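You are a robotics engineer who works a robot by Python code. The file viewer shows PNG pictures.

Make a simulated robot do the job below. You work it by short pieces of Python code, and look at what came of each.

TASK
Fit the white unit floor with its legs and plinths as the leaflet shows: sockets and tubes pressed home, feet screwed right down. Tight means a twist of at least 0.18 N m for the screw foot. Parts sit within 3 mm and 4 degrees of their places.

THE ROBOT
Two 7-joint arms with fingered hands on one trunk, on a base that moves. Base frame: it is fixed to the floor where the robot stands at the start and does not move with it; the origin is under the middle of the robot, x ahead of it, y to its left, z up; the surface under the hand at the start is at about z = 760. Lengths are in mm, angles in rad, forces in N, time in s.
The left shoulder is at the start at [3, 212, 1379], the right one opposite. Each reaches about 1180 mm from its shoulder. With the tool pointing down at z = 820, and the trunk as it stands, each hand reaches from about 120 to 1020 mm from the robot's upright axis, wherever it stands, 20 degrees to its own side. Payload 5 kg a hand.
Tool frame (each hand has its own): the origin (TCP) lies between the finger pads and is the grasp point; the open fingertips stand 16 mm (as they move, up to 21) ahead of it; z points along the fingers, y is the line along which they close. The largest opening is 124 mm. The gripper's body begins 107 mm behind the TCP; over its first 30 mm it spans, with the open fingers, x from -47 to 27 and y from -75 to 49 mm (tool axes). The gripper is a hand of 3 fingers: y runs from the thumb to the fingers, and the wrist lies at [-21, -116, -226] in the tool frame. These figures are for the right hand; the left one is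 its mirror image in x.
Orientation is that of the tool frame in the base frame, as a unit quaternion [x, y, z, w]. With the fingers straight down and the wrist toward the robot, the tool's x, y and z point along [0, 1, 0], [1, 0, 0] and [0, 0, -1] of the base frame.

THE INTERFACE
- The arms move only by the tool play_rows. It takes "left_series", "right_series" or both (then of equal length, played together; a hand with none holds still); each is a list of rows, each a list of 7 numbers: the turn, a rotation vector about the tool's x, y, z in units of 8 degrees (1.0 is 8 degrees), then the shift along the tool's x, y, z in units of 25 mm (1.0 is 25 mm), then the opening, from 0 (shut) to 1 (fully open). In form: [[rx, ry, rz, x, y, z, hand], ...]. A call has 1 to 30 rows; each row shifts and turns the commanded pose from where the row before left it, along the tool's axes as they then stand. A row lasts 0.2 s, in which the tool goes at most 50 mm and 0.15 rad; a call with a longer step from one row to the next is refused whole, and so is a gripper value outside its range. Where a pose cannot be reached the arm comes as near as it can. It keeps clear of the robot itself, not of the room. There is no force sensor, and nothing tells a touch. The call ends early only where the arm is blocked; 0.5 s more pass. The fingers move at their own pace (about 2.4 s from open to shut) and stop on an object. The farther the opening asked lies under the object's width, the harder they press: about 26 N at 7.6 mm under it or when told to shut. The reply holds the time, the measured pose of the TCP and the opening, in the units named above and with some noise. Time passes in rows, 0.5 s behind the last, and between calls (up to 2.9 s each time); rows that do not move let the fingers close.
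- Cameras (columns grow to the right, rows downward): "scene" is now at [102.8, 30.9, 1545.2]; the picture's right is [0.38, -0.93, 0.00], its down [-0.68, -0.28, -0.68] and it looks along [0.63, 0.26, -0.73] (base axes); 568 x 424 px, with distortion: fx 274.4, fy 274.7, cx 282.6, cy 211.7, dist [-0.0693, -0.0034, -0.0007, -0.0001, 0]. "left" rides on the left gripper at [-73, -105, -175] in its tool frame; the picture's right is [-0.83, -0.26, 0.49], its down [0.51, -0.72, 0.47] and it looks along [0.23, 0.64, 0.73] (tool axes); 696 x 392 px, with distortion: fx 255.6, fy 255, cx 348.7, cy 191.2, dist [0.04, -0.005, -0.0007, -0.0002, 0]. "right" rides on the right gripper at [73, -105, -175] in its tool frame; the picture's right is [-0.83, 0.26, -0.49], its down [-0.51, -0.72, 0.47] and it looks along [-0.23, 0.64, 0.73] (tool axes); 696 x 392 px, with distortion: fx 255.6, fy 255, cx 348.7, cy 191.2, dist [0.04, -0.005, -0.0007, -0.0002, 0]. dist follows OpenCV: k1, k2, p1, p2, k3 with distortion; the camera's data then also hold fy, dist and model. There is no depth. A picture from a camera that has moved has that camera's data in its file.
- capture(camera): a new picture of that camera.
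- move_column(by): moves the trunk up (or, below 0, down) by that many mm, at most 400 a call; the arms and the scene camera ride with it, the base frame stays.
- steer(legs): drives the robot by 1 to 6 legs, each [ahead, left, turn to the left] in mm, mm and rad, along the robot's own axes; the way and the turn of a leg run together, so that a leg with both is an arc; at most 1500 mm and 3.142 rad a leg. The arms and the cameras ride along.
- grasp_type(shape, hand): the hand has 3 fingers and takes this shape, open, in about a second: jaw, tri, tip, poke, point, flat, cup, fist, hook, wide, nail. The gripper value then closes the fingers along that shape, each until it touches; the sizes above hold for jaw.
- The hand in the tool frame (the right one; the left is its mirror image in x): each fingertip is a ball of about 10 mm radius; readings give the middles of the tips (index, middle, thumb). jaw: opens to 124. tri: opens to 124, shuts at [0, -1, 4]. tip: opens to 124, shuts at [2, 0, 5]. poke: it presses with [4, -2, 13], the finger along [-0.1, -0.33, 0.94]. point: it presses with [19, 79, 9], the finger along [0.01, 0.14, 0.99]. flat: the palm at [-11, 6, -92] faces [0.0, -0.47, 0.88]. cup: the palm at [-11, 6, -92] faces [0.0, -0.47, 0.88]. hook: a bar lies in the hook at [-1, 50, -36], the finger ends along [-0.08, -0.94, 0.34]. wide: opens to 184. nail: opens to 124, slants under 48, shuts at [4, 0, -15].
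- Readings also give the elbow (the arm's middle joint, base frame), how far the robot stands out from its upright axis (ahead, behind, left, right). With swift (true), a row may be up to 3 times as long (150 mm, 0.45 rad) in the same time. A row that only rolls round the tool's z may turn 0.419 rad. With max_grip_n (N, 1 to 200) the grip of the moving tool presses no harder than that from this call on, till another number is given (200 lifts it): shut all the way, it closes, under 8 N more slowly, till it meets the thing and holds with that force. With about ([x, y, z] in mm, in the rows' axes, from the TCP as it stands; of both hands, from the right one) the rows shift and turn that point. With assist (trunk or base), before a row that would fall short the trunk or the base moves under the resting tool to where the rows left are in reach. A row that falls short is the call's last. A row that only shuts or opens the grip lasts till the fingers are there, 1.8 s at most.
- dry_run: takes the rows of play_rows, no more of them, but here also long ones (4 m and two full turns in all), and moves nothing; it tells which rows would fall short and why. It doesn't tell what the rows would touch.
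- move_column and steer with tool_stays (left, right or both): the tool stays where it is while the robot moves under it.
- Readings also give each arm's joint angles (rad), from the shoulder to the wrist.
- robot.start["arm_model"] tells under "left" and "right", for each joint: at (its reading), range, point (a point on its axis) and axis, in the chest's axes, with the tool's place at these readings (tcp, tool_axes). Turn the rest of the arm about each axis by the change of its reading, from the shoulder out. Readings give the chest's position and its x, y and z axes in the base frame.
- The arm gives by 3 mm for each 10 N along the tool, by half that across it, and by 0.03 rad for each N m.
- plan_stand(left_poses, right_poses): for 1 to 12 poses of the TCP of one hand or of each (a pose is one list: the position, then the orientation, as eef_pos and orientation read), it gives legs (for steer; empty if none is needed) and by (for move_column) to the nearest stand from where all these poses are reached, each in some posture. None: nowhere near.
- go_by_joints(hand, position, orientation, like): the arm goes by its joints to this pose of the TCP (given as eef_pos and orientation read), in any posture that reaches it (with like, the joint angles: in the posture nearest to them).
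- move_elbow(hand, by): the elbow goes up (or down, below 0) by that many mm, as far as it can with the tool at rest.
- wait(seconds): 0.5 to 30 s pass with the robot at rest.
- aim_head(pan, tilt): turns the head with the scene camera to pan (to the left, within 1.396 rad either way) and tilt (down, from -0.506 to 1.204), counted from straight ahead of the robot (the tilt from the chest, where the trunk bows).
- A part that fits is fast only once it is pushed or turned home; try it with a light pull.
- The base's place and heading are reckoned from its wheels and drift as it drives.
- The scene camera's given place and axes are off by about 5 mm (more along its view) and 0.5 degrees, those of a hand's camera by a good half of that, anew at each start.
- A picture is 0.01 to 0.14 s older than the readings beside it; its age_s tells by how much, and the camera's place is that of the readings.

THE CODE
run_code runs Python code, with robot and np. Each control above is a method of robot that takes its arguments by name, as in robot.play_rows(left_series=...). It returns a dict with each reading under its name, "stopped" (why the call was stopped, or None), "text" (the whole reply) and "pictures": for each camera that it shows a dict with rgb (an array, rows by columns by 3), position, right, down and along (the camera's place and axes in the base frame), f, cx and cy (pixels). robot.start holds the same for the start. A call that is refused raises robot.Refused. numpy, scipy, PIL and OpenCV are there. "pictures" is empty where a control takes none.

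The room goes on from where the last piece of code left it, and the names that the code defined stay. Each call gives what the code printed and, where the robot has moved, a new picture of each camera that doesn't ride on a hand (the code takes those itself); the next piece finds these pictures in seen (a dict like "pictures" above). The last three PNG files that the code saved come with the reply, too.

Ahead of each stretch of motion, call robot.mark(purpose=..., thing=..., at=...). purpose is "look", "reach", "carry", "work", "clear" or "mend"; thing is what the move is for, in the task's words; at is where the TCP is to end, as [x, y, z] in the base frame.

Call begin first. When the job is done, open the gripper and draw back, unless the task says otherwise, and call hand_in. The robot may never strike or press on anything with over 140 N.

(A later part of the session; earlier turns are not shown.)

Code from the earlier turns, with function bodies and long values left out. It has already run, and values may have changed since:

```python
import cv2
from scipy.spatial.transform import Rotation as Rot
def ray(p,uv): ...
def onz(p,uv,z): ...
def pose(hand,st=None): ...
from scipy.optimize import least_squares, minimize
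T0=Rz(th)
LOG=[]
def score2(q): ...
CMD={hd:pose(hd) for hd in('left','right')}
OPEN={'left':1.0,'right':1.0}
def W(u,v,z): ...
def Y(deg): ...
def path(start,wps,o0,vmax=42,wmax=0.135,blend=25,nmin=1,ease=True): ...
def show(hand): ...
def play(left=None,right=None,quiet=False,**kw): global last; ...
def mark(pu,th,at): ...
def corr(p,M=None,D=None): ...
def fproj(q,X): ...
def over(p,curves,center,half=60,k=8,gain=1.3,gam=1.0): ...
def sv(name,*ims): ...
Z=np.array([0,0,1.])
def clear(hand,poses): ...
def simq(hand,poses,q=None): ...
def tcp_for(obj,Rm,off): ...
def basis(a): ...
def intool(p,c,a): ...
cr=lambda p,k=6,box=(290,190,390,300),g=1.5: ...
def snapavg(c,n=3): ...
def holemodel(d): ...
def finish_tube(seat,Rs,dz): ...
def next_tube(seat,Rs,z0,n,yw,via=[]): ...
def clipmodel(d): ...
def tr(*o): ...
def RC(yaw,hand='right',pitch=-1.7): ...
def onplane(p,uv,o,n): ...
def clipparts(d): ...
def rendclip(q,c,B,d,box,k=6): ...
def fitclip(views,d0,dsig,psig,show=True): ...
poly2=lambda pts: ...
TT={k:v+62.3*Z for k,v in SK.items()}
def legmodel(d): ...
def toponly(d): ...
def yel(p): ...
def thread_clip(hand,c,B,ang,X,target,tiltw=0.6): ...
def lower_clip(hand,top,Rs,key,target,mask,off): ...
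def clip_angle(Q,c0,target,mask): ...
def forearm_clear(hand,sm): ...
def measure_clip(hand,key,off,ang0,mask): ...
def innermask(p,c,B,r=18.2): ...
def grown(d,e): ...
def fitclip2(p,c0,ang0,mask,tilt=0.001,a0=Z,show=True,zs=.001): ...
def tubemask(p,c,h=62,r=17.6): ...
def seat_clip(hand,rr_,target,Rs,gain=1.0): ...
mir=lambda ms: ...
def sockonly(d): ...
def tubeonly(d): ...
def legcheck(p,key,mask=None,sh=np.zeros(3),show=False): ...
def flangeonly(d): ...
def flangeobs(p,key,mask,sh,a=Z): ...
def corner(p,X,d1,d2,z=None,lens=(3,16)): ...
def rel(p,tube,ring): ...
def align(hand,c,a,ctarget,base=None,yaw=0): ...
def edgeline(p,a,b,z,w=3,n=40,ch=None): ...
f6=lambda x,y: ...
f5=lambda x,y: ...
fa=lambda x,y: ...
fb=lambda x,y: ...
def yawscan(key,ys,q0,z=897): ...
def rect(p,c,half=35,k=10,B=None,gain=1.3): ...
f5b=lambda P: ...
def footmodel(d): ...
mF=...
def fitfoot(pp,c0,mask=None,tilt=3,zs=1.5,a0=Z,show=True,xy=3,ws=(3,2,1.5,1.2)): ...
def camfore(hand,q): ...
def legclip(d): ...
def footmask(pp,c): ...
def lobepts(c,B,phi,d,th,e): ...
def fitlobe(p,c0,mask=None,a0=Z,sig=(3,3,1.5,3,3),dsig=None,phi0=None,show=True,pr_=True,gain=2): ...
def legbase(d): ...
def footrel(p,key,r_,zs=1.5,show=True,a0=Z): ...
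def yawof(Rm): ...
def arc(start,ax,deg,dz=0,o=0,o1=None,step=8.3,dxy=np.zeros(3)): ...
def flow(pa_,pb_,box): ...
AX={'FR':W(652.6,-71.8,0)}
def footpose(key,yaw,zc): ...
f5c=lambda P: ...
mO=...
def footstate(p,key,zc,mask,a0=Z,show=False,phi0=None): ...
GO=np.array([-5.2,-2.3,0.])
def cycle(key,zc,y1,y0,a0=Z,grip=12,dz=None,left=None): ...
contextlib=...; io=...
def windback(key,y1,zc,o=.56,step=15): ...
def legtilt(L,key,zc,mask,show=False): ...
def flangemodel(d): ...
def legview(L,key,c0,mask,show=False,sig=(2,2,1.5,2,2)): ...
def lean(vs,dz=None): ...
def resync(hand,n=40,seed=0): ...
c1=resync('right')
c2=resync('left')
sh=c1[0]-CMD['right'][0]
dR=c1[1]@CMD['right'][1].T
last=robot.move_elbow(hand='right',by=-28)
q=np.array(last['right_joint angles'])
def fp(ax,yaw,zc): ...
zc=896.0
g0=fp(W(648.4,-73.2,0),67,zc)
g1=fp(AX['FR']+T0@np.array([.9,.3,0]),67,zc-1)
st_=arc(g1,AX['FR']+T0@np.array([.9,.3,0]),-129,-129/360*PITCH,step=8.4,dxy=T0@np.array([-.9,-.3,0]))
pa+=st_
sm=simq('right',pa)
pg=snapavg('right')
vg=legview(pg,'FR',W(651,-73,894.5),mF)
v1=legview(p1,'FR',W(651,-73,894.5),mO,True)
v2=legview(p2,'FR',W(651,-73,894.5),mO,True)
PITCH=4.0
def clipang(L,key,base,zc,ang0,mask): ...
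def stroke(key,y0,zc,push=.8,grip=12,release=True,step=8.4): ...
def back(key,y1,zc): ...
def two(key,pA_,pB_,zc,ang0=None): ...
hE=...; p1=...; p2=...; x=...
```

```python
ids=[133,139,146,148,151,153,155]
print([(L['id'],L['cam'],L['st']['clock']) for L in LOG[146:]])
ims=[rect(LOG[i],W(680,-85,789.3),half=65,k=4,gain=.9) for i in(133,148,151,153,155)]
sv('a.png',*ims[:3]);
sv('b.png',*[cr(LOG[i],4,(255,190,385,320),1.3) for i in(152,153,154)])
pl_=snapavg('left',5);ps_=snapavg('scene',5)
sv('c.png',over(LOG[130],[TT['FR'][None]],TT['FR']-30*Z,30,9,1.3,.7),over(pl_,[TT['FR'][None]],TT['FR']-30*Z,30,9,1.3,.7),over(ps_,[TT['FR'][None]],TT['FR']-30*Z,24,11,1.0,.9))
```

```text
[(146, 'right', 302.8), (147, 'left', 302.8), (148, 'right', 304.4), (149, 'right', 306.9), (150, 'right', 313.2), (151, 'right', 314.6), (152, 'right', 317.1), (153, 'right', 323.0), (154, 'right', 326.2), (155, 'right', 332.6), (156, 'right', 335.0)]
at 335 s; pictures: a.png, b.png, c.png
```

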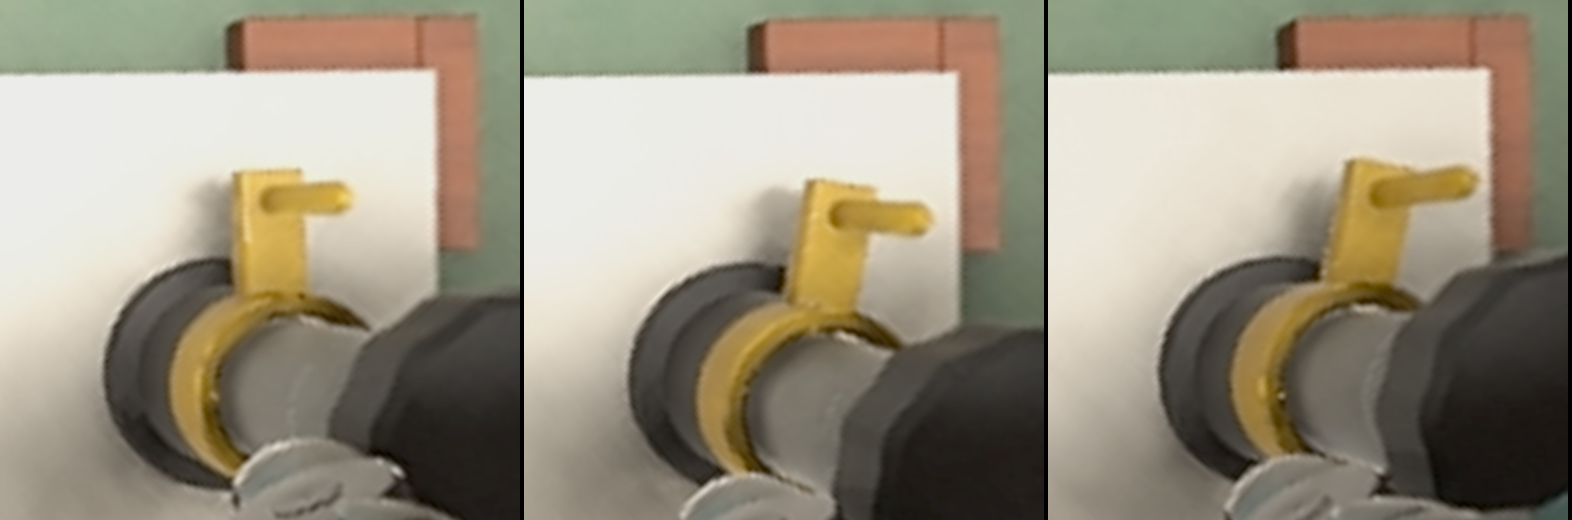

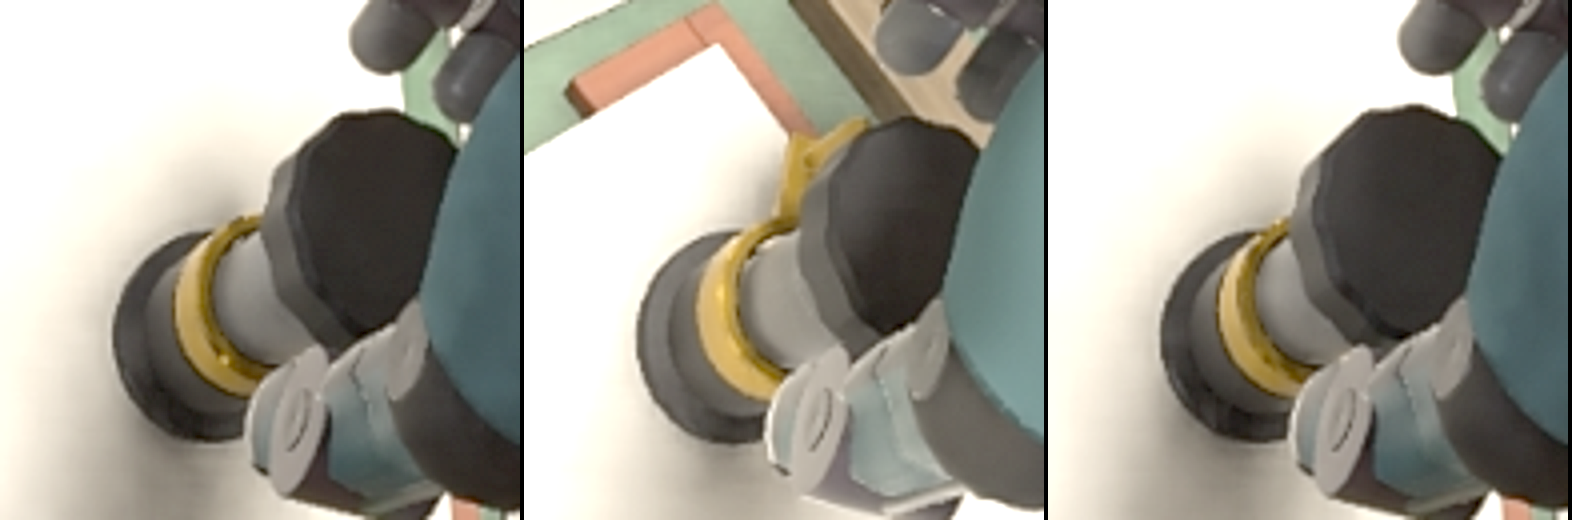

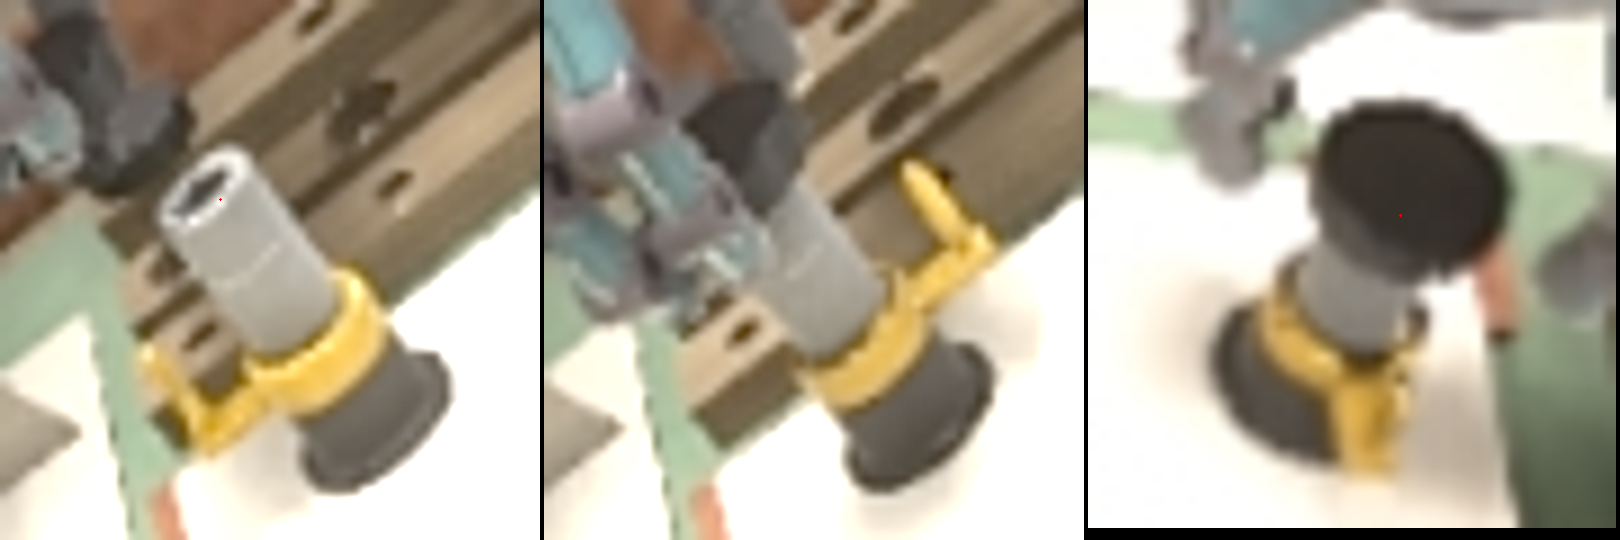

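```python
def relpose(La,Lb,zplane=785,show=False):
    """camera motion between two close pictures, from the fixed background; returns turn (deg, table axes) and shift of the TCP"""
    A_=cv2.GaussianBlur(La['rgb'].astype(np.float32).mean(2),(0,0),.8);B_=cv2.GaussianBlur(Lb['rgb'].astype(np.float32).mean(2),(0,0),.8);B_*=np.median(A_)/np.median(B_)
    q=corr(La);m=np.zeros(A_.shape,np.uint8);m[8:-8,8:300]=255;m[8:90,8:-8]=255;m[195:330,255:400]=0
    a8=np.clip(A_,0,255).astype(np.uint8);b8=np.clip(B_,0,255).astype(np.uint8)
    f0=cv2.goodFeaturesToTrack(a8,400,.004,6,mask=m);f1,ok,er=cv2.calcOpticalFlowPyrLK(a8,b8,f0,None,winSize=(15,15),maxLevel=2,criteria=(3,60,1e-3))
    f0=f0[ok[:,0]>0,0];f1=f1[ok[:,0]>0,0];o=q['position'];P=[]
    for u in f0:
        d=onz(q,u,zplane)-o
        if (ray(q,u)[1] if isinstance(ray(q,u),tuple) else ray(q,u)).ravel()[2]>-.05: d=-d/np.linalg.norm(d)*600
        P.append(o+d*min(1,700/np.linalg.norm(d)))
    P=np.array(P);tc=La['cmd'][0];u0=fproj(q,P)
    def f(x): return ((fproj(q,tc+Rot.from_rotvec(-T0@np.radians(x[:3])).apply(P-tc-T0@x[3:]))-u0)-(f1-f0)).ravel()
    r=least_squares(f,np.zeros(6),loss='cauchy',f_scale=.12);sd=np.sqrt(np.diag(np.linalg.inv(r.jac.T@r.jac)))*.12
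    print(La['id'],Lb['id'],'turn',r.x[:3].round(3),'shift',r.x[3:],'sd',sd.round(3)[[2,3]],'n',len(P),'med',np.median(np.abs(r.fun)).round(2));return r.x
for a,b in((150,151),(146,148),(137,138),(133,135),(135,136),(152,154),(154,156),(151,153),(153,155)): relpose(LOG[a],LOG[b])
```

```text
150 151 turn [-0.22  0.15  0.17] shift [-0.11 -0.76 -0.41] sd [0.01 0.05] n 183 med 0.32
146 148 turn [-0.11  0.14  0.15] shift [-0.11 -0.33  0.3 ] sd [0.   0.03] n 273 med 0.15
137 138 turn [ 0.21  0.32 -0.13] shift [-0.98 -0.82 -0.6 ] sd [0.01 0.04] n 258 med 0.19
133 135 turn [ 0.08  0.29 -0.17] shift [0.25 0.03 0.82] sd [0.01 0.04] n 222 med 0.22
135 136 turn [-0.02 -0.06 -0.06] shift [0.93 1.21 0.53] sd [0.01 0.04] n 220 med 0.24
152 154 turn [0.12 0.33 0.06] shift [ 0.66 -0.06 -1.24] sd [0.01 0.05] n 221 med 0.16
154 156 turn [-0.12 -0.24 -0.1 ] shift [-0.75  0.12 -0.81] sd [0.01 0.04] n 249 med 0.18
151 153 turn [-0.01 -0.2  -0.03] shift [ 0.04  0.25 -0.28] sd [0.01 0.04] n 201 med 0.19
153 155 turn [ 0.33  0.26 -0.04] shift [ 0.05  0.45 -1.46] sd [0.01 0.08] n 166 med 0.34
at 335 s; pictures: none, as the robot has not moved
```

```python
AX['FR']=W(653.7,-73.0,0)
def gripturn(key,at,y0,zc,dz=0,grip=12,step=8.4,press=0,y1=None):
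    """grip the foot where it stands, then turn it clockwise to y0 about the upright axis"""
    y1=yawof(CMD['right'][1]) if y1 is None else y1;g0=fp(at,y1,zc)
    pa=([(*g0,OPEN['right'])] if np.linalg.norm(g0[0]-CMD['right'][0])>.7 else []);g0=g0 if pa else CMD['right'];pa+=[(*g0,0)]
    axc=g0[0]+g0[1]@GO;dxy=np.r_[(AX[key]-axc)[:2],0]
    if press:
        g1=(g0[0]+dxy-press*Z,g0[1]);pa+=path(g0,[(*g1,0)],0,vmax=3,ease=False);pa+=arc(g1,AX[key],y0-y1,dz,step=step)
    else: pa+=arc(g0,axc,y0-y1,dz,step=step,dxy=dxy)
    sm=simq('right',pa);assert sm[:,10].max()<.5 and sm[:,8].min()>-1.94 and sm[:,1].min()>-362,(sm[:,8].min(),sm[:,1].min())
    play(right=pa,max_grip_n=grip,quiet=True);assert not last['stopped'];show('right')
gripturn('FR',W(655.3,-71.0,0),-58,893.0,dz=-1.0)
pg=snapavg('right')
play(right=[(*CMD['right'],.56)]);p1=snapavg('right')
relpose(p1,pg)
sv('a.png',cr(pg,5,(240,180,390,320),1.3),cr(p1,5,(240,180,390,320),1.3))
```

```text
right t 340.2 tcp [658.54 -71.4  893.4 ] err [-0.79  0.79  1.4 ] rot [ 0.16 -0.2   0.09] w 43.0 
   elbow [ 202.97 -127.22  930.4 ] q [0.33, 0.253, -0.265, 1.965, -0.332, -1.876, 1.126] chest [27.6, 198.1, 1381.6]  
right t 341.8 tcp [657.56 -73.91 892.  ] err [-1.76 -1.71  0.  ] rot [-0.03  0.11  0.09] w 69.6 
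   elbow [ 202.97 -127.22  930.4 ] q [0.332, 0.251, -0.267, 1.962, -0.333, -1.88, 1.124] chest [27.7, 197.7, 1381.6]  
160 159 turn [ 0.1  -0.36  0.08] shift [-0.41  0.04  1.24] sd [0.01 0.07] n 161 med 0.44
at 342 s; pictures: scene, a.png
```

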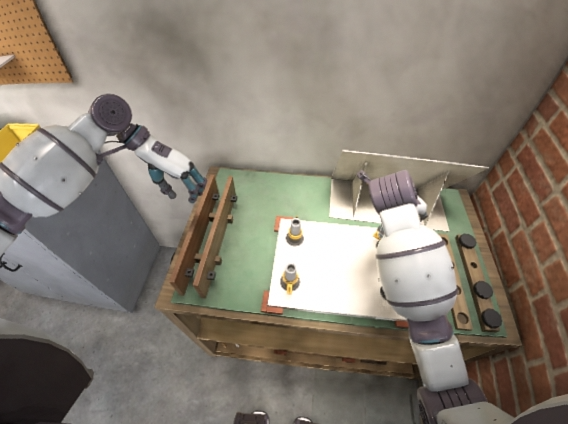

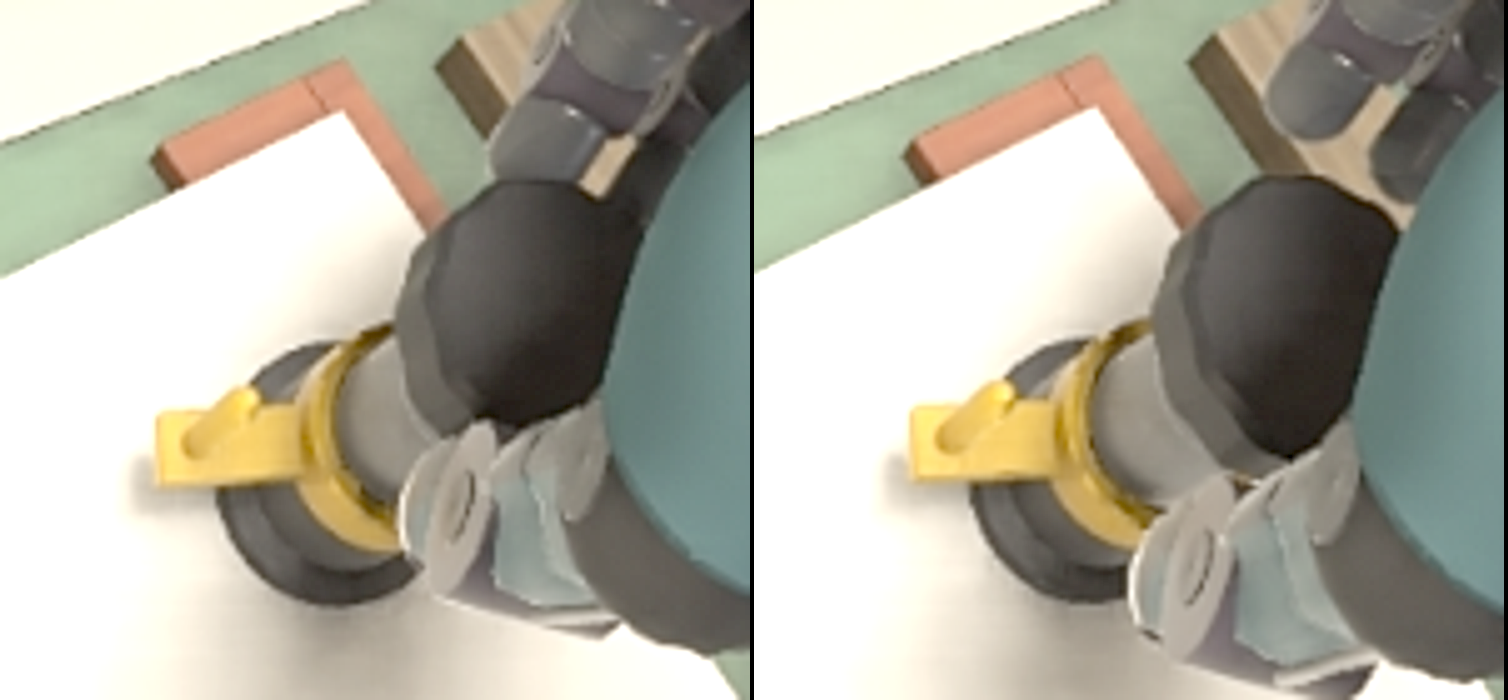

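```python
back('FR',5,893.5);p2=snapavg('right')
hh_,x,ft,vs=two('FR',p1,p2,892.5,58)
print(clipang(p2,'FR',vs[1]['base'],892.5,58,mO)[0][2])
sv('a.png',cr(p2,5,(240,180,390,320),1.3))
```

```text
t 343.3 err [-0.   1.6  2.7] cam (-26, 104) elbow [ 158. -285.  985.]
foot over base [  0.89  -0.66 103.65] lean [ 0.49 -0.36] above home 3.26
   n [np.int64(157), np.int64(146)] phase [np.float64(21.3), np.float64(21.4)] foot cmd [array([654.96, -75.21, 891.26]), array([656.  , -74.86, 891.36])] clip 58.6
58.241874011931046
at 343 s; pictures: scene, a.png
```

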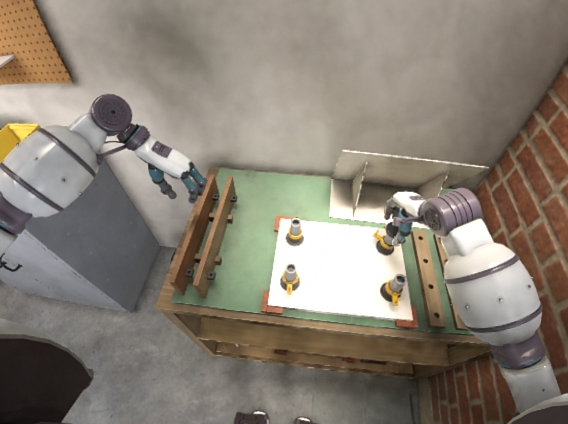

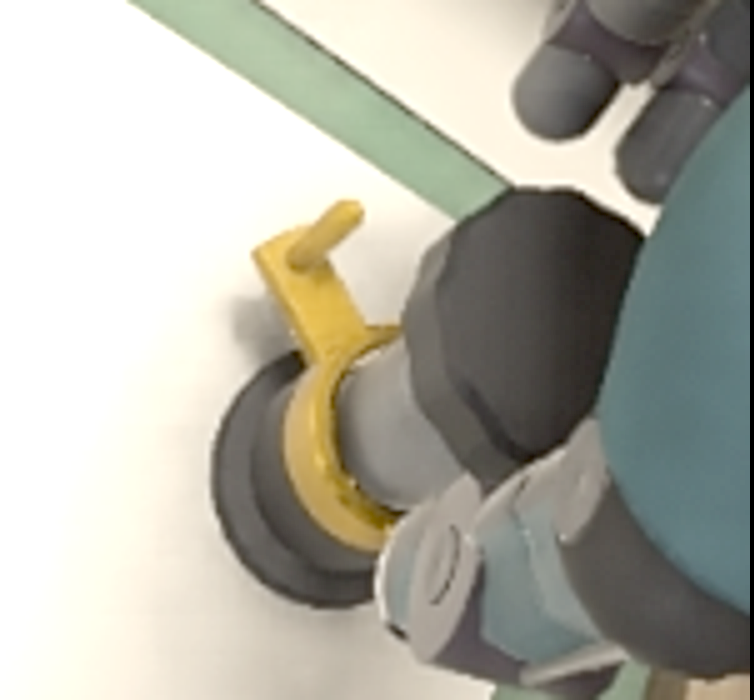

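```python
c1=resync('right',25);print(last['chest position'],last['robot x, y, heading'],last['chest axes'])
for L in LOG[148:]:
    if L['cam']=='right': print(L['id'],((np.array(L['st']['right_eef_pos'])-L['cmd'][0])@T0).round(1),L['st']['chest position'],L['st']['robot x, y, heading'],L['st']['chest axes'][0],L['st']['right_width'])
```

```text
right 25 shift [-1.46 -0.5   0.67] rot [-0.01  0.03  0.17] res [0.14 0.15 0.31] per tip 0.77
[27.7, 197.8, 1381.7] [46.4, 202.7, 0.111] [[0.987, 0.1098, -0.1174], [-0.1105, 0.9939, -0.0001], [0.1166, 0.0131, 0.9931]]
148 [-4.2 -3.  -3.4] [28.3, 196.6, 1382.4] [46.3, 202.7, 0.111] [0.9871, 0.1098, -0.1161] 70.2
149 [-2.7 -2.1 -5.3] [28.6, 196.6, 1382.1] [46.3, 202.7, 0.111] [0.987, 0.1098, -0.1176] 70.2
150 [-0.5  0.4  0.2] [28.5, 198.2, 1380.8] [46.4, 202.7, 0.111] [0.987, 0.1097, -0.1172] 44.2
151 [-1.6 -0.1 -1.4] [27.1, 197.1, 1380.2] [46.3, 202.7, 0.111] [0.987, 0.1098, -0.1174] 68.2
152 [-0.9  0.4 -0.7] [27.3, 197.1, 1380.1] [46.4, 202.7, 0.111] [0.9869, 0.1097, -0.118] 68.0
153 [-0.9  0.3  0.6] [26.7, 197.0, 1380.5] [46.3, 202.7, 0.111] [0.9872, 0.1099, -0.1155] 69.2
154 [-1.3 -0.9 -0.7] [27.1, 196.3, 1382.0] [46.3, 202.7, 0.111] [0.9873, 0.1099, -0.1151] 69.5
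155 [-1.7  0.   0.6] [28.0, 197.8, 1381.4] [46.3, 202.7, 0.111] [0.9868, 0.1098, -0.1191] 70.2
156 [-0.8  0.2 -0.1] [27.7, 197.7, 1381.7] [46.4, 202.7, 0.111] [0.987, 0.1098, -0.1172] 70.1
159 [-0.8  0.8  1.4] [27.6, 198.1, 1381.6] [46.3, 202.7, 0.111] [0.987, 0.1097, -0.1176] 43.0
160 [-1.8 -1.7  0. ] [27.7, 197.7, 1381.6] [46.3, 202.7, 0.111] [0.9869, 0.1098, -0.1179] 69.6
161 [-0.   1.6  2.7] [27.7, 197.8, 1381.7] [46.4, 202.7, 0.111] [0.987, 0.1098, -0.1174] 69.9
at 343 s; pictures: scene
```

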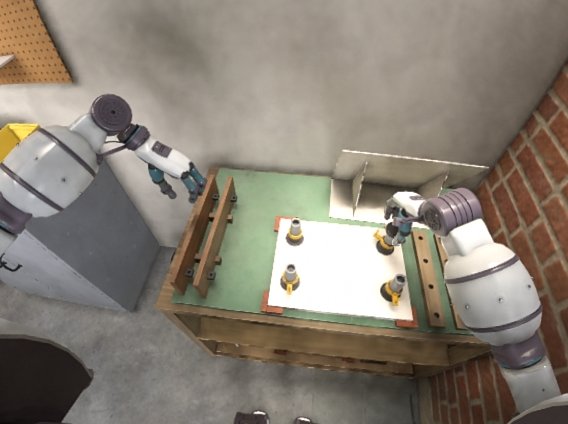

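```python
AX['FR']=W(655.1,-74.2,0)
g0=fp(W(655.8,-74.6,0),5,894.0);g1=fp(AX['FR'],5,894.0-9.5)
mark("work","screw foot",g1[0])
play(right=[(*g0,.56),(*g0,0)]+path(g0,[(*g1,0)],0,vmax=3,ease=False),max_grip_n=200)
pa_=snapavg('right')
play(right=arc(g1,AX['FR'],-20,0,step=6))
pb_=snapavg('right')
for L in(p2,pa_,pb_):
    m_=mO if L is p2 else mF;v=legview(L,'FR',W(653.5,-73,892.5),m_);rr,im=clipang(L,'FR',v['base'],892.5,58 if L is not pb_ else 45,m_)
    print(L['id'],'n',v['n'],'rel',v['rel']@T0,'phase',round(v['phw'],1),'tool',round(v['pht'],1),'ct',v['ct'],'clip %.1f'%rr[2],L['st']['right_fingertips'])
relpose(p2,pa_)
sv('a.png',cr(pa_,5,(240,180,390,320),1.3),cr(pb_,5,(240,180,390,320),1.3))
```

```text
right t 345.9 tcp [655.38 -69.05 892.8 ] err [-1.56 -0.23  8.3 ] rot [-0.16 -0.16  0.17] w 41.6 
   elbow [ 160.36 -282.73  986.2 ] q [0.253, 0.606, -0.262, 2.03, 0.419, -1.326, 0.391] chest [26.8, 198.7, 1381.2]  
right t 347.2 tcp [656.56 -69.27 891.3 ] err [-2.11  0.5   6.8 ] rot [-0.12 -0.22  0.38] w 40.9 
   elbow [ 162.64 -232.89  959.4 ] q [0.253, 0.485, -0.255, 2.049, 0.141, -1.494, 0.653] chest [27.5, 199.5, 1382.0]  
161 n 150 rel [  0.99  -0.59 103.27] phase 21.5 tool 16.1 ct [-7.19 -0.07  2.52] clip 58.2 [[8.6, 45.4, 4.3], [-16.4, 43.9, 5.4], [0.8, -45.0, 3.7]]
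162 n 101 rel [ -0.51  -0.49 104.4 ] phase 21.6 tool 16.4 ct [-4.86 -3.2  -1.3 ] clip 59.2 [[8.5, 26.8, 5.5], [-14.5, 27.0, 2.8], [0.3, -37.3, 4.4]]
163 n 97 rel [ -0.69   0.07 104.59] phase 5.5 tool 20.2 ct [-5.57 -3.42 -1.74] clip 49.7 [[10.0, 24.9, 4.9], [-14.5, 27.0, 2.8], [-2.3, -37.6, 2.5]]
161 162 turn [-0.04 -0.32 -0.65] shift [ 0.09  0.48 -2.65] sd [0.03 0.13] n 94 med 0.32
at 347 s; pictures: scene, a.png
```

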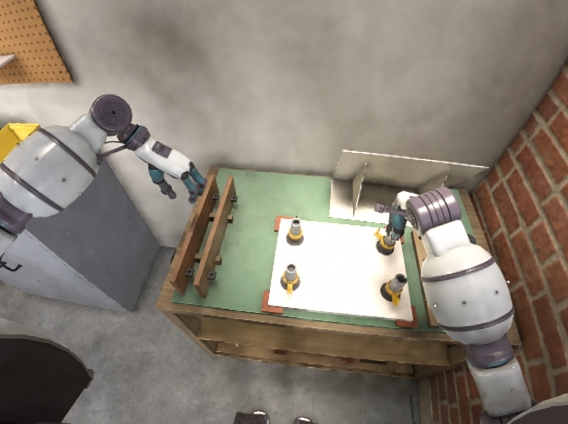

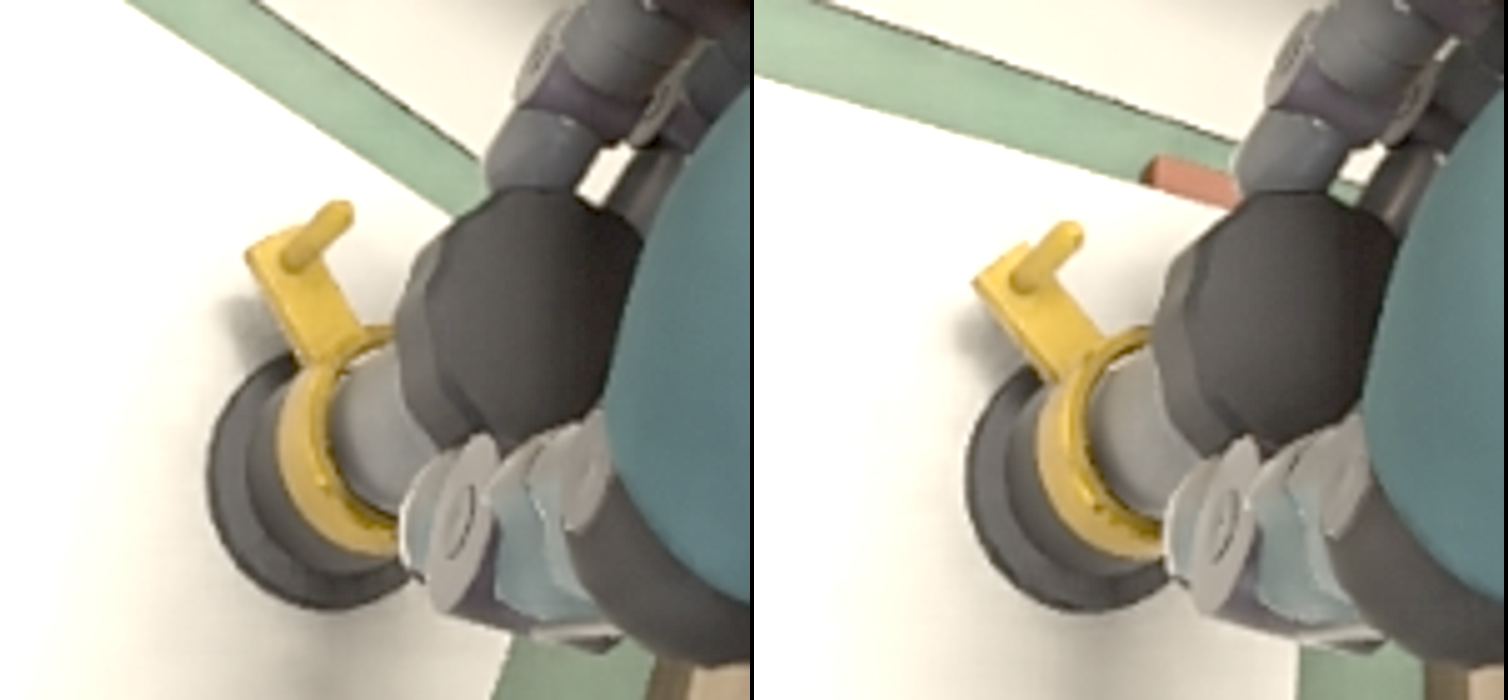

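```python
play(right=arc(CMD['right'],AX['FR'],-20,-1.0,step=6))
pc_=snapavg('right')
P0,R0=CMD['right']
play(right=[(P0+3.5*Z,R0,0),(P0+7*Z,R0,0),(P0+7*Z,R0,.56)])
pd_=snapavg('right')
for L in(pc_,pd_):
    m_=mO if L is pd_ else mF;v=legview(L,'FR',W(653.5,-73,892.5),m_);rr,im=clipang(L,'FR',v['base'],892.5,33,m_)
    print(L['id'],'n',v['n'],'rel',v['rel']@T0,'phase',round(v['phw'],1),'tool',round(v['pht'],1),'ct',v['ct'],'clip %.1f'%rr[2],L['st']['right_fingertips'])
relpose(pd_,pc_)
sv('a.png',cr(pc_,5,(240,180,390,320),1.3),cr(pd_,5,(240,180,390,320),1.3));sv('b.png',cr(pd_,2,(0,0,696,392),1.0))
```

```text
right t 348.4 tcp [659.25 -72.28 891.6 ] err [-0.72 -1.02  8.1 ] rot [ 0.09 -0.21  0.56] w 40.8 
   elbow [ 177.36 -184.39  939.6 ] q [0.278, 0.374, -0.262, 2.026, -0.094, -1.667, 0.883] chest [26.6, 198.6, 1381.6]  
right t 350.1 tcp [659.6  -72.72 891.4 ] err [-0.36 -1.46  0.9 ] rot [0.21 0.09 0.15] w 68.8 
   elbow [ 176.42 -184.69  940.6 ] q [0.279, 0.37, -0.26, 2.026, -0.096, -1.676, 0.883] chest [28.0, 197.8, 1380.0]  
164 n 102 rel [ -0.39   0.13 104.27] phase 15.5 tool 20.0 ct [-5.39 -3.23 -1.49] clip 30.1 [[10.0, 24.9, 4.9], [-14.5, 27.0, 2.8], [-0.7, -36.3, 3.9]]
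165 n 151 rel [ -0.2    0.04 103.77] phase 12.2 tool 17.1 ct [-5.22 -3.52 -1.28] clip 26.8 [[9.3, 44.3, 5.2], [-15.9, 44.0, 3.6], [0.3, -46.7, 4.2]]
165 164 turn [-0.01 -0.4   0.28] shift [-0.31  0.74 -0.58] sd [0.02 0.08] n 69 med 0.35
at 350 s; pictures: scene, a.png, b.png
```

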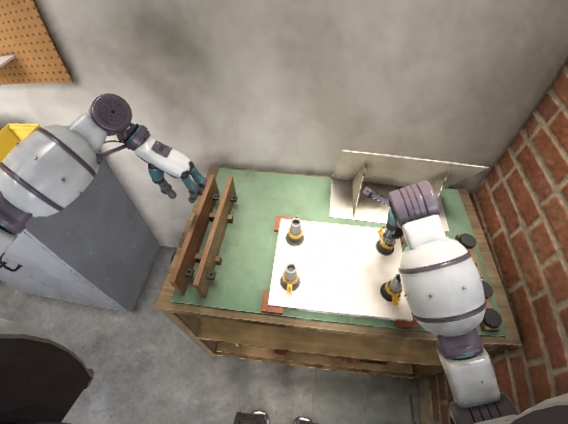

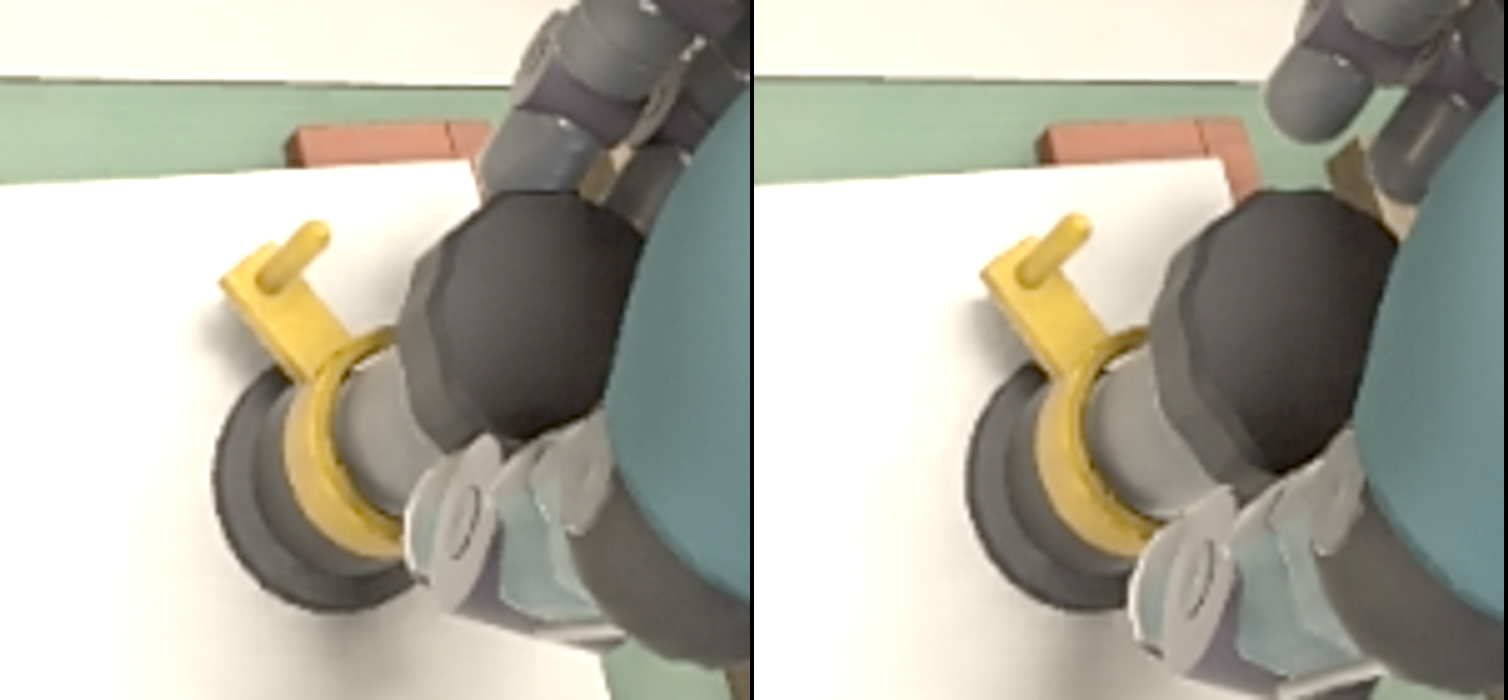

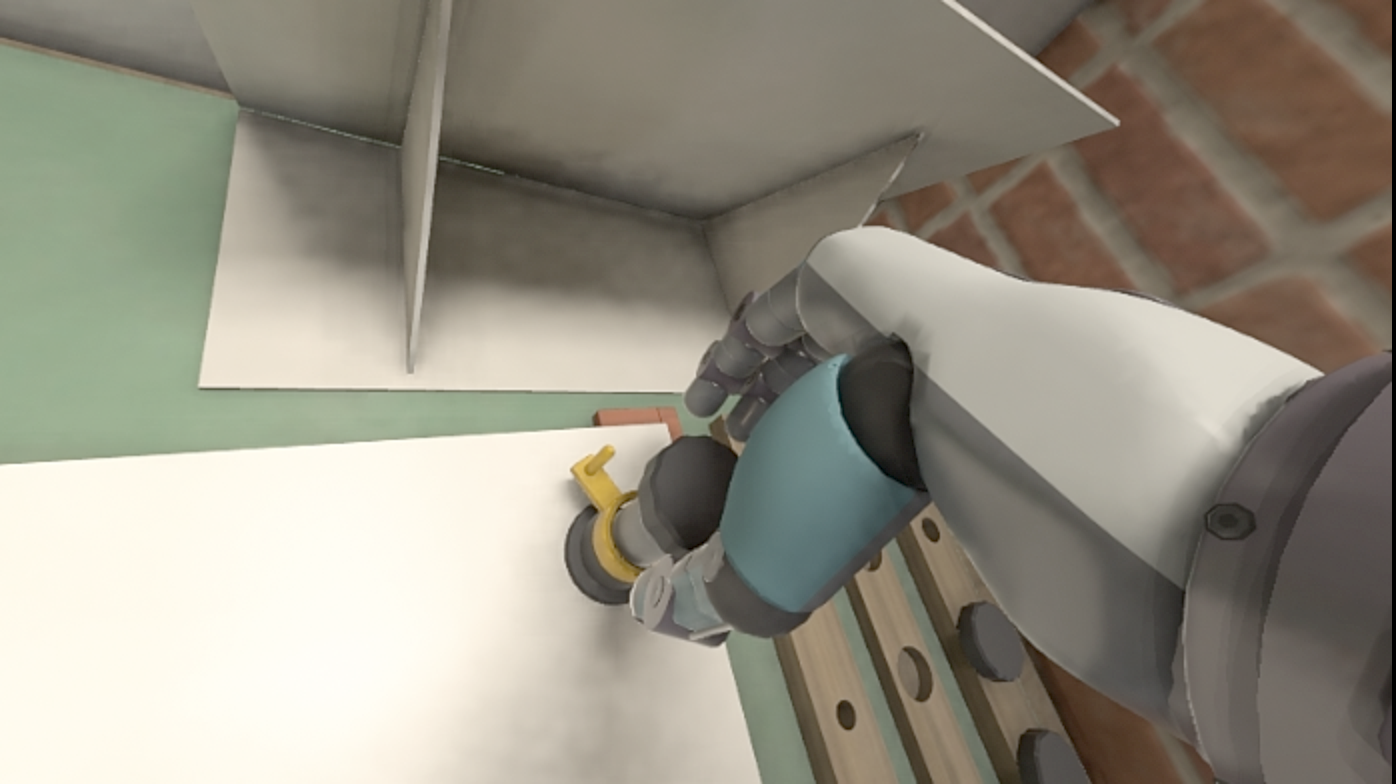

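```python
v=legview(pd_,'FR',W(653.5,-73,892.5),mO);cp,cR=pd_['cmd'];fc_=cp+cR@intool(pd_,v['base']+103.2*Z,Z)[0];print(fc_@T0)
AX['FR']=np.r_[fc_[:2],0];zt=fc_[2]
bk=windback('FR',-8,zt+7.0,step=9);g0=bk[-1][:2];g1=(g0[0]-5*Z,g0[1]);g2=(g0[0]-19*Z,g0[1])
mark("work","screw foot",g2[0])
play(right=bk+[(*g0,0)],swift=True,max_grip_n=200)
pa0=snapavg('right');print(last['right_fingertips'])
play(right=path(g0,[(*g2,0)],0,vmax=3.8,ease=False))
pa_=snapavg('right');print(last['right_fingertips'])
for L in(pa0,pa_):
    v=legview(L,'FR',W(653.5,-73,892.5),mF);rr,im=clipang(L,'FR',v['base'],892.5,27,mF)
    print(L['id'],'n',v['n'],'rel',v['rel']@T0,'phase',round(v['phw'],1),'tool',round(v['pht'],1),'ct',v['ct'],'clip %.1f'%rr[2])
sv('a.png',cr(pa0,5,(240,180,390,320),1.3),cr(pa_,5,(240,180,390,320),1.3))
```

```text
[654.29 -73.56 891.21]
right t 352.6 tcp [655.23 -69.43 898.  ] err [-2.05 -0.7  -0.21] rot [ 0.07 -0.09  0.19] w 43.4 
   elbow [ 160.16 -249.32  966.9 ] q [0.251, 0.522, -0.246, 2.061, 0.236, -1.454, 0.564] chest [27.9, 197.8, 1379.9]  
[[7.7, 27.2, 5.6], [-15.5, 29.0, 4.5], [0.3, -36.4, 3.4]]
right t 354.1 tcp [656.76 -69.3  895.  ] err [-0.53 -0.56 15.79] rot [ 0.01 -0.57  0.03] w 42.1 
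   elbow [ 158.48 -244.41  967.6 ] q [0.246, 0.518, -0.246, 2.051, 0.229, -1.435, 0.562] chest [25.2, 198.4, 1380.9]  
[[9.7, 25.4, 5.5], [-14.7, 27.9, 4.5], [0.4, -36.6, 2.6]]
166 n 105 rel [ -0.51  -0.25 103.62] phase 11.8 tool 19.8 ct [-5.61 -1.64  6.44] clip 27.1
167 n 101 rel [ -0.66   0.42 103.48] phase 12.4 tool 20.4 ct [-5.03 -2.82  1.97] clip 27.1
at 354 s; pictures: scene, a.png
```

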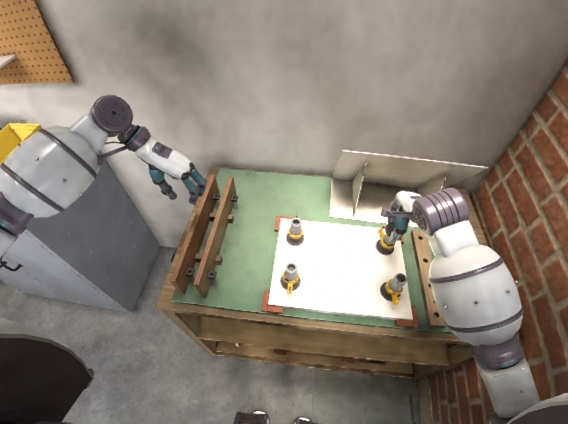

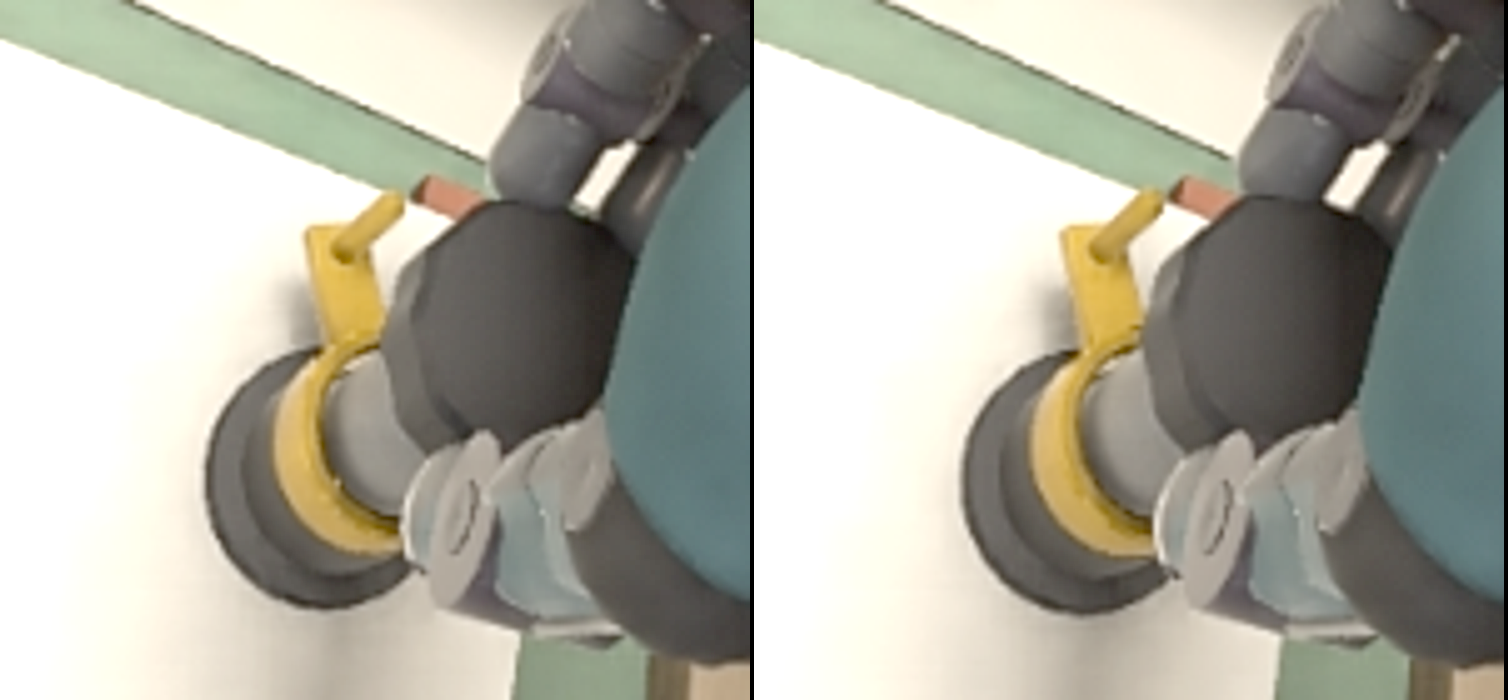

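```python
play(right=arc(CMD['right'],AX['FR'],-24,0,step=6))
pb_=snapavg('right');print(last['right_fingertips'])
for L in(pb_,):
    v=legview(L,'FR',W(653.5,-73,892.5),mF);rr,im=clipang(L,'FR',v['base'],892.5,17,mF)
    print(L['id'],'n',v['n'],'rel',v['rel']@T0,'phase',round(v['phw'],1),'tool',round(v['pht'],1),'ct',v['ct'],'clip %.1f'%rr[2])
sv('a.png',cr(pb_,5,(240,180,390,320),1.3),im)
```

```text
right t 355.6 tcp [659.98 -69.24 892.6 ] err [ 0.99  1.13 13.39] rot [ 0.19 -0.93  0.81] w 41.8 
   elbow [ 174.15 -187.06  942.4 ] q [0.267, 0.382, -0.255, 2.035, -0.07, -1.627, 0.841] chest [26.0, 199.0, 1381.2]  
[[10.1, 22.2, 3.5], [-14.6, 29.5, 4.5], [-5.9, -37.1, 3.0]]
168 n 104 rel [ -0.63  -0.49 103.77] phase 0.4 tool 1.6 ct [-8.54 -2.86  0.44] clip 25.8
at 356 s; pictures: scene, a.png
```

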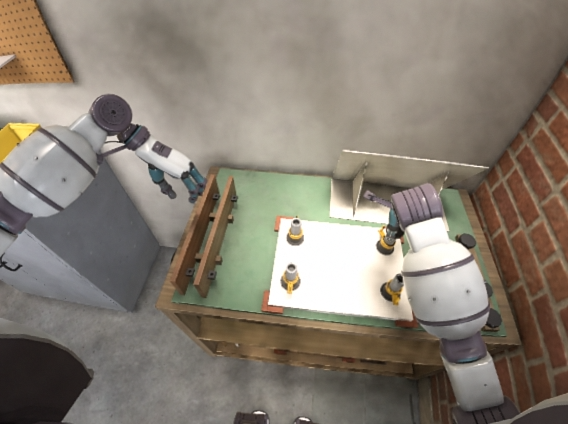

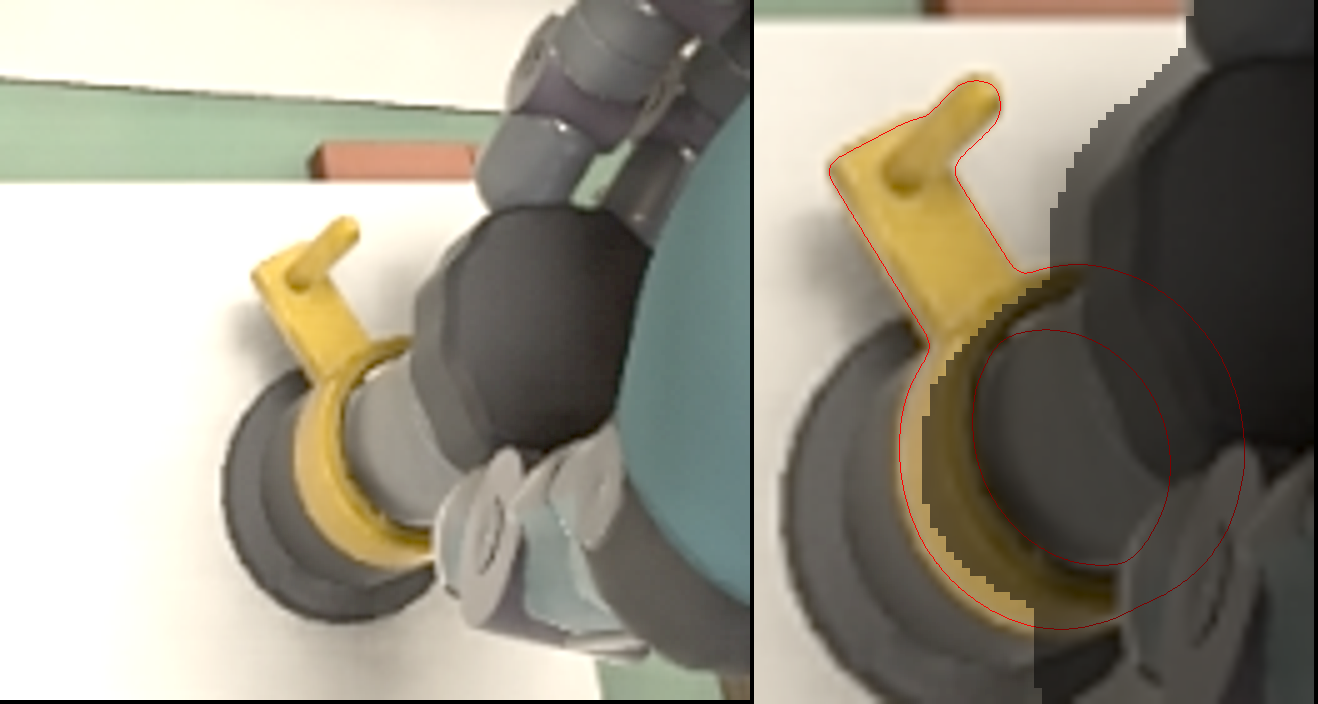

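```python
P0,R0=CMD['right'];g3=(P0+11.5*Z,R0)
play(right=path((P0,R0),[(*g3,0)],0,vmax=4,ease=False)+arc(g3,AX['FR'],-8,0,step=5))
pb_=snapavg('right');print(last['right_fingertips'])
def rep(L,key,ang,m_=None,zc=892.5):
    m_=m_ or(mO if L['st']['right_width']>55 else mF);v=legview(L,key,np.r_[TT[key][:2],zc],m_);rr,im=clipang(L,key,v['base'],zc,ang,m_)
    print(L['id'],'n',v['n'],'rel',v['rel']@T0,'phase',round(v['phw'],1),'tool',round(v['pht'],1),'ct',v['ct'],'clip %.1f'%rr[2],'pin-base',((rr[0]+41.7*rr[1][:,0]-v['base'])@T0)[:2]);v['clip']=rr;v['imc']=im;return v
v=rep(pb_,'FR',8)
sv('a.png',cr(pb_,5,(240,180,390,320),1.3),v['imc'])
```

```text
right t 357.2 tcp [659.7  -71.83 895.5 ] err [ 0.31 -0.77  4.79] rot [-0.08 -0.4   0.37] w 40.2 
   elbow [ 180.7  -166.55  935.6 ] q [0.286, 0.333, -0.255, 2.021, -0.166, -1.714, 0.923] chest [26.6, 197.5, 1381.3]  
[[10.3, 24.6, 3.7], [-14.6, 29.5, 4.5], [-4.9, -37.4, 3.0]]
169 n 104 rel [ -1.33  -1.28 105.01] phase 18.9 tool 28.6 ct [-8.47 -3.08  1.29] clip 15.2 pin-base [40.66  9.9 ]
at 357 s; pictures: scene, a.png
```

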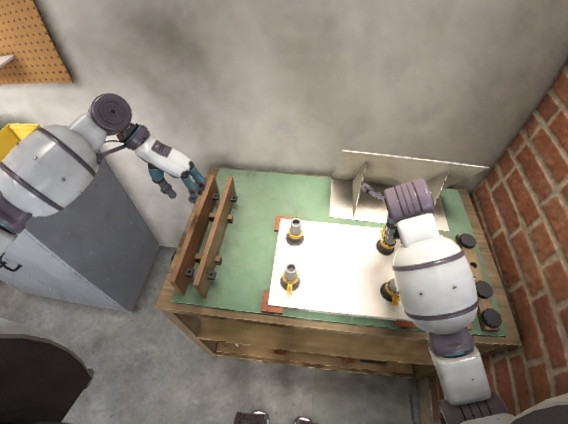

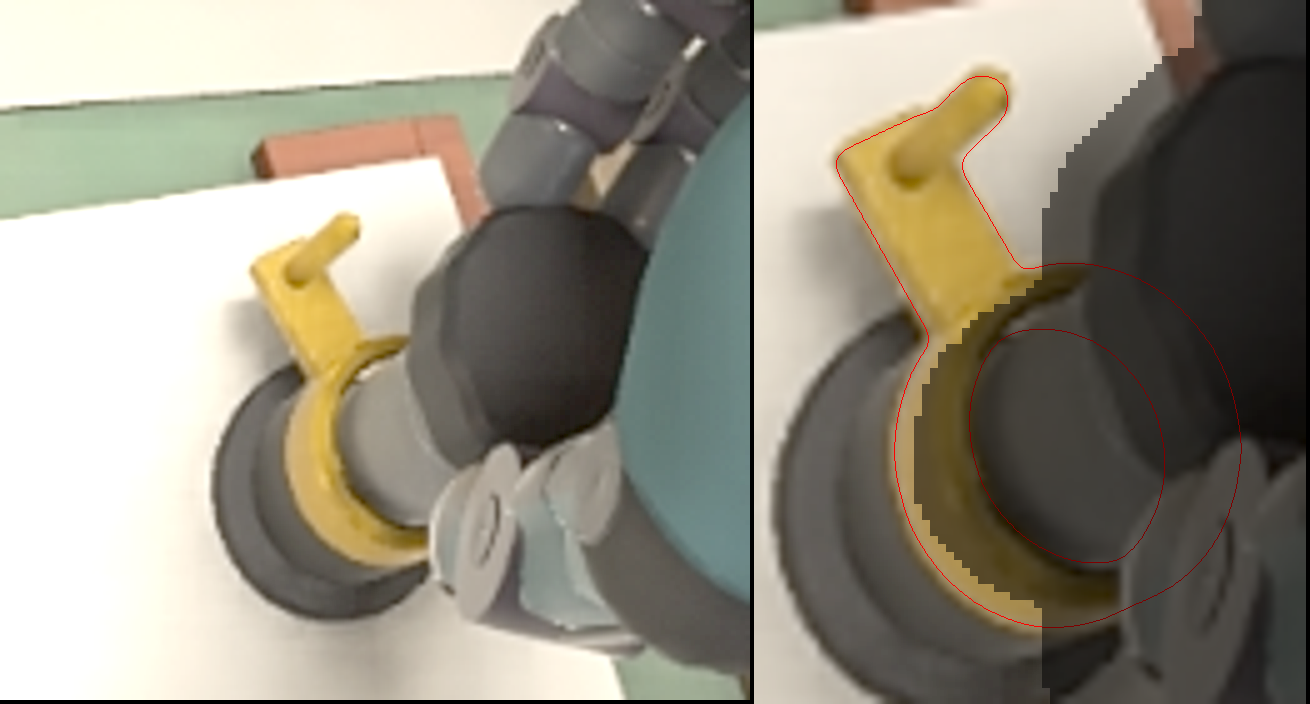

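```python
P0,R0=CMD['right'];axn=P0+R0@np.array([-8.5,-3.1,0])
pa=arc((P0,R0),axn,-12.5,0,step=5,dxy=T0@np.array([1.0,2.2,0]));g4=pa[-1][:2]
pa+=path(g4,[(g4[0]-8*Z,g4[1],0)],0,vmax=4,ease=False)
play(right=pa)
pb_=snapavg('right');print(last['right_fingertips']);v=rep(pb_,'FR',3)
sv('a.png',cr(pb_,5,(240,180,390,320),1.3),v['imc'])
```

```text
right t 358.6 tcp [662.36 -71.41 892.6 ] err [ 1.18 -0.75  9.89] rot [-0.38 -0.34  0.36] w 40.4 
   elbow [ 199.42 -134.88  931.4 ] q [0.318, 0.267, -0.264, 1.974, -0.298, -1.82, 1.056] chest [26.5, 198.6, 1381.2]  
[[8.5, 23.6, 4.6], [-15.4, 29.1, 3.5], [-4.9, -37.4, 3.0]]
170 n 104 rel [ -0.33   0.2  103.59] phase 7.9 tool 0.1 ct [-8.67 -3.    0.  ] clip 2.7 pin-base [42.16  1.66]
at 359 s; pictures: scene, a.png
```

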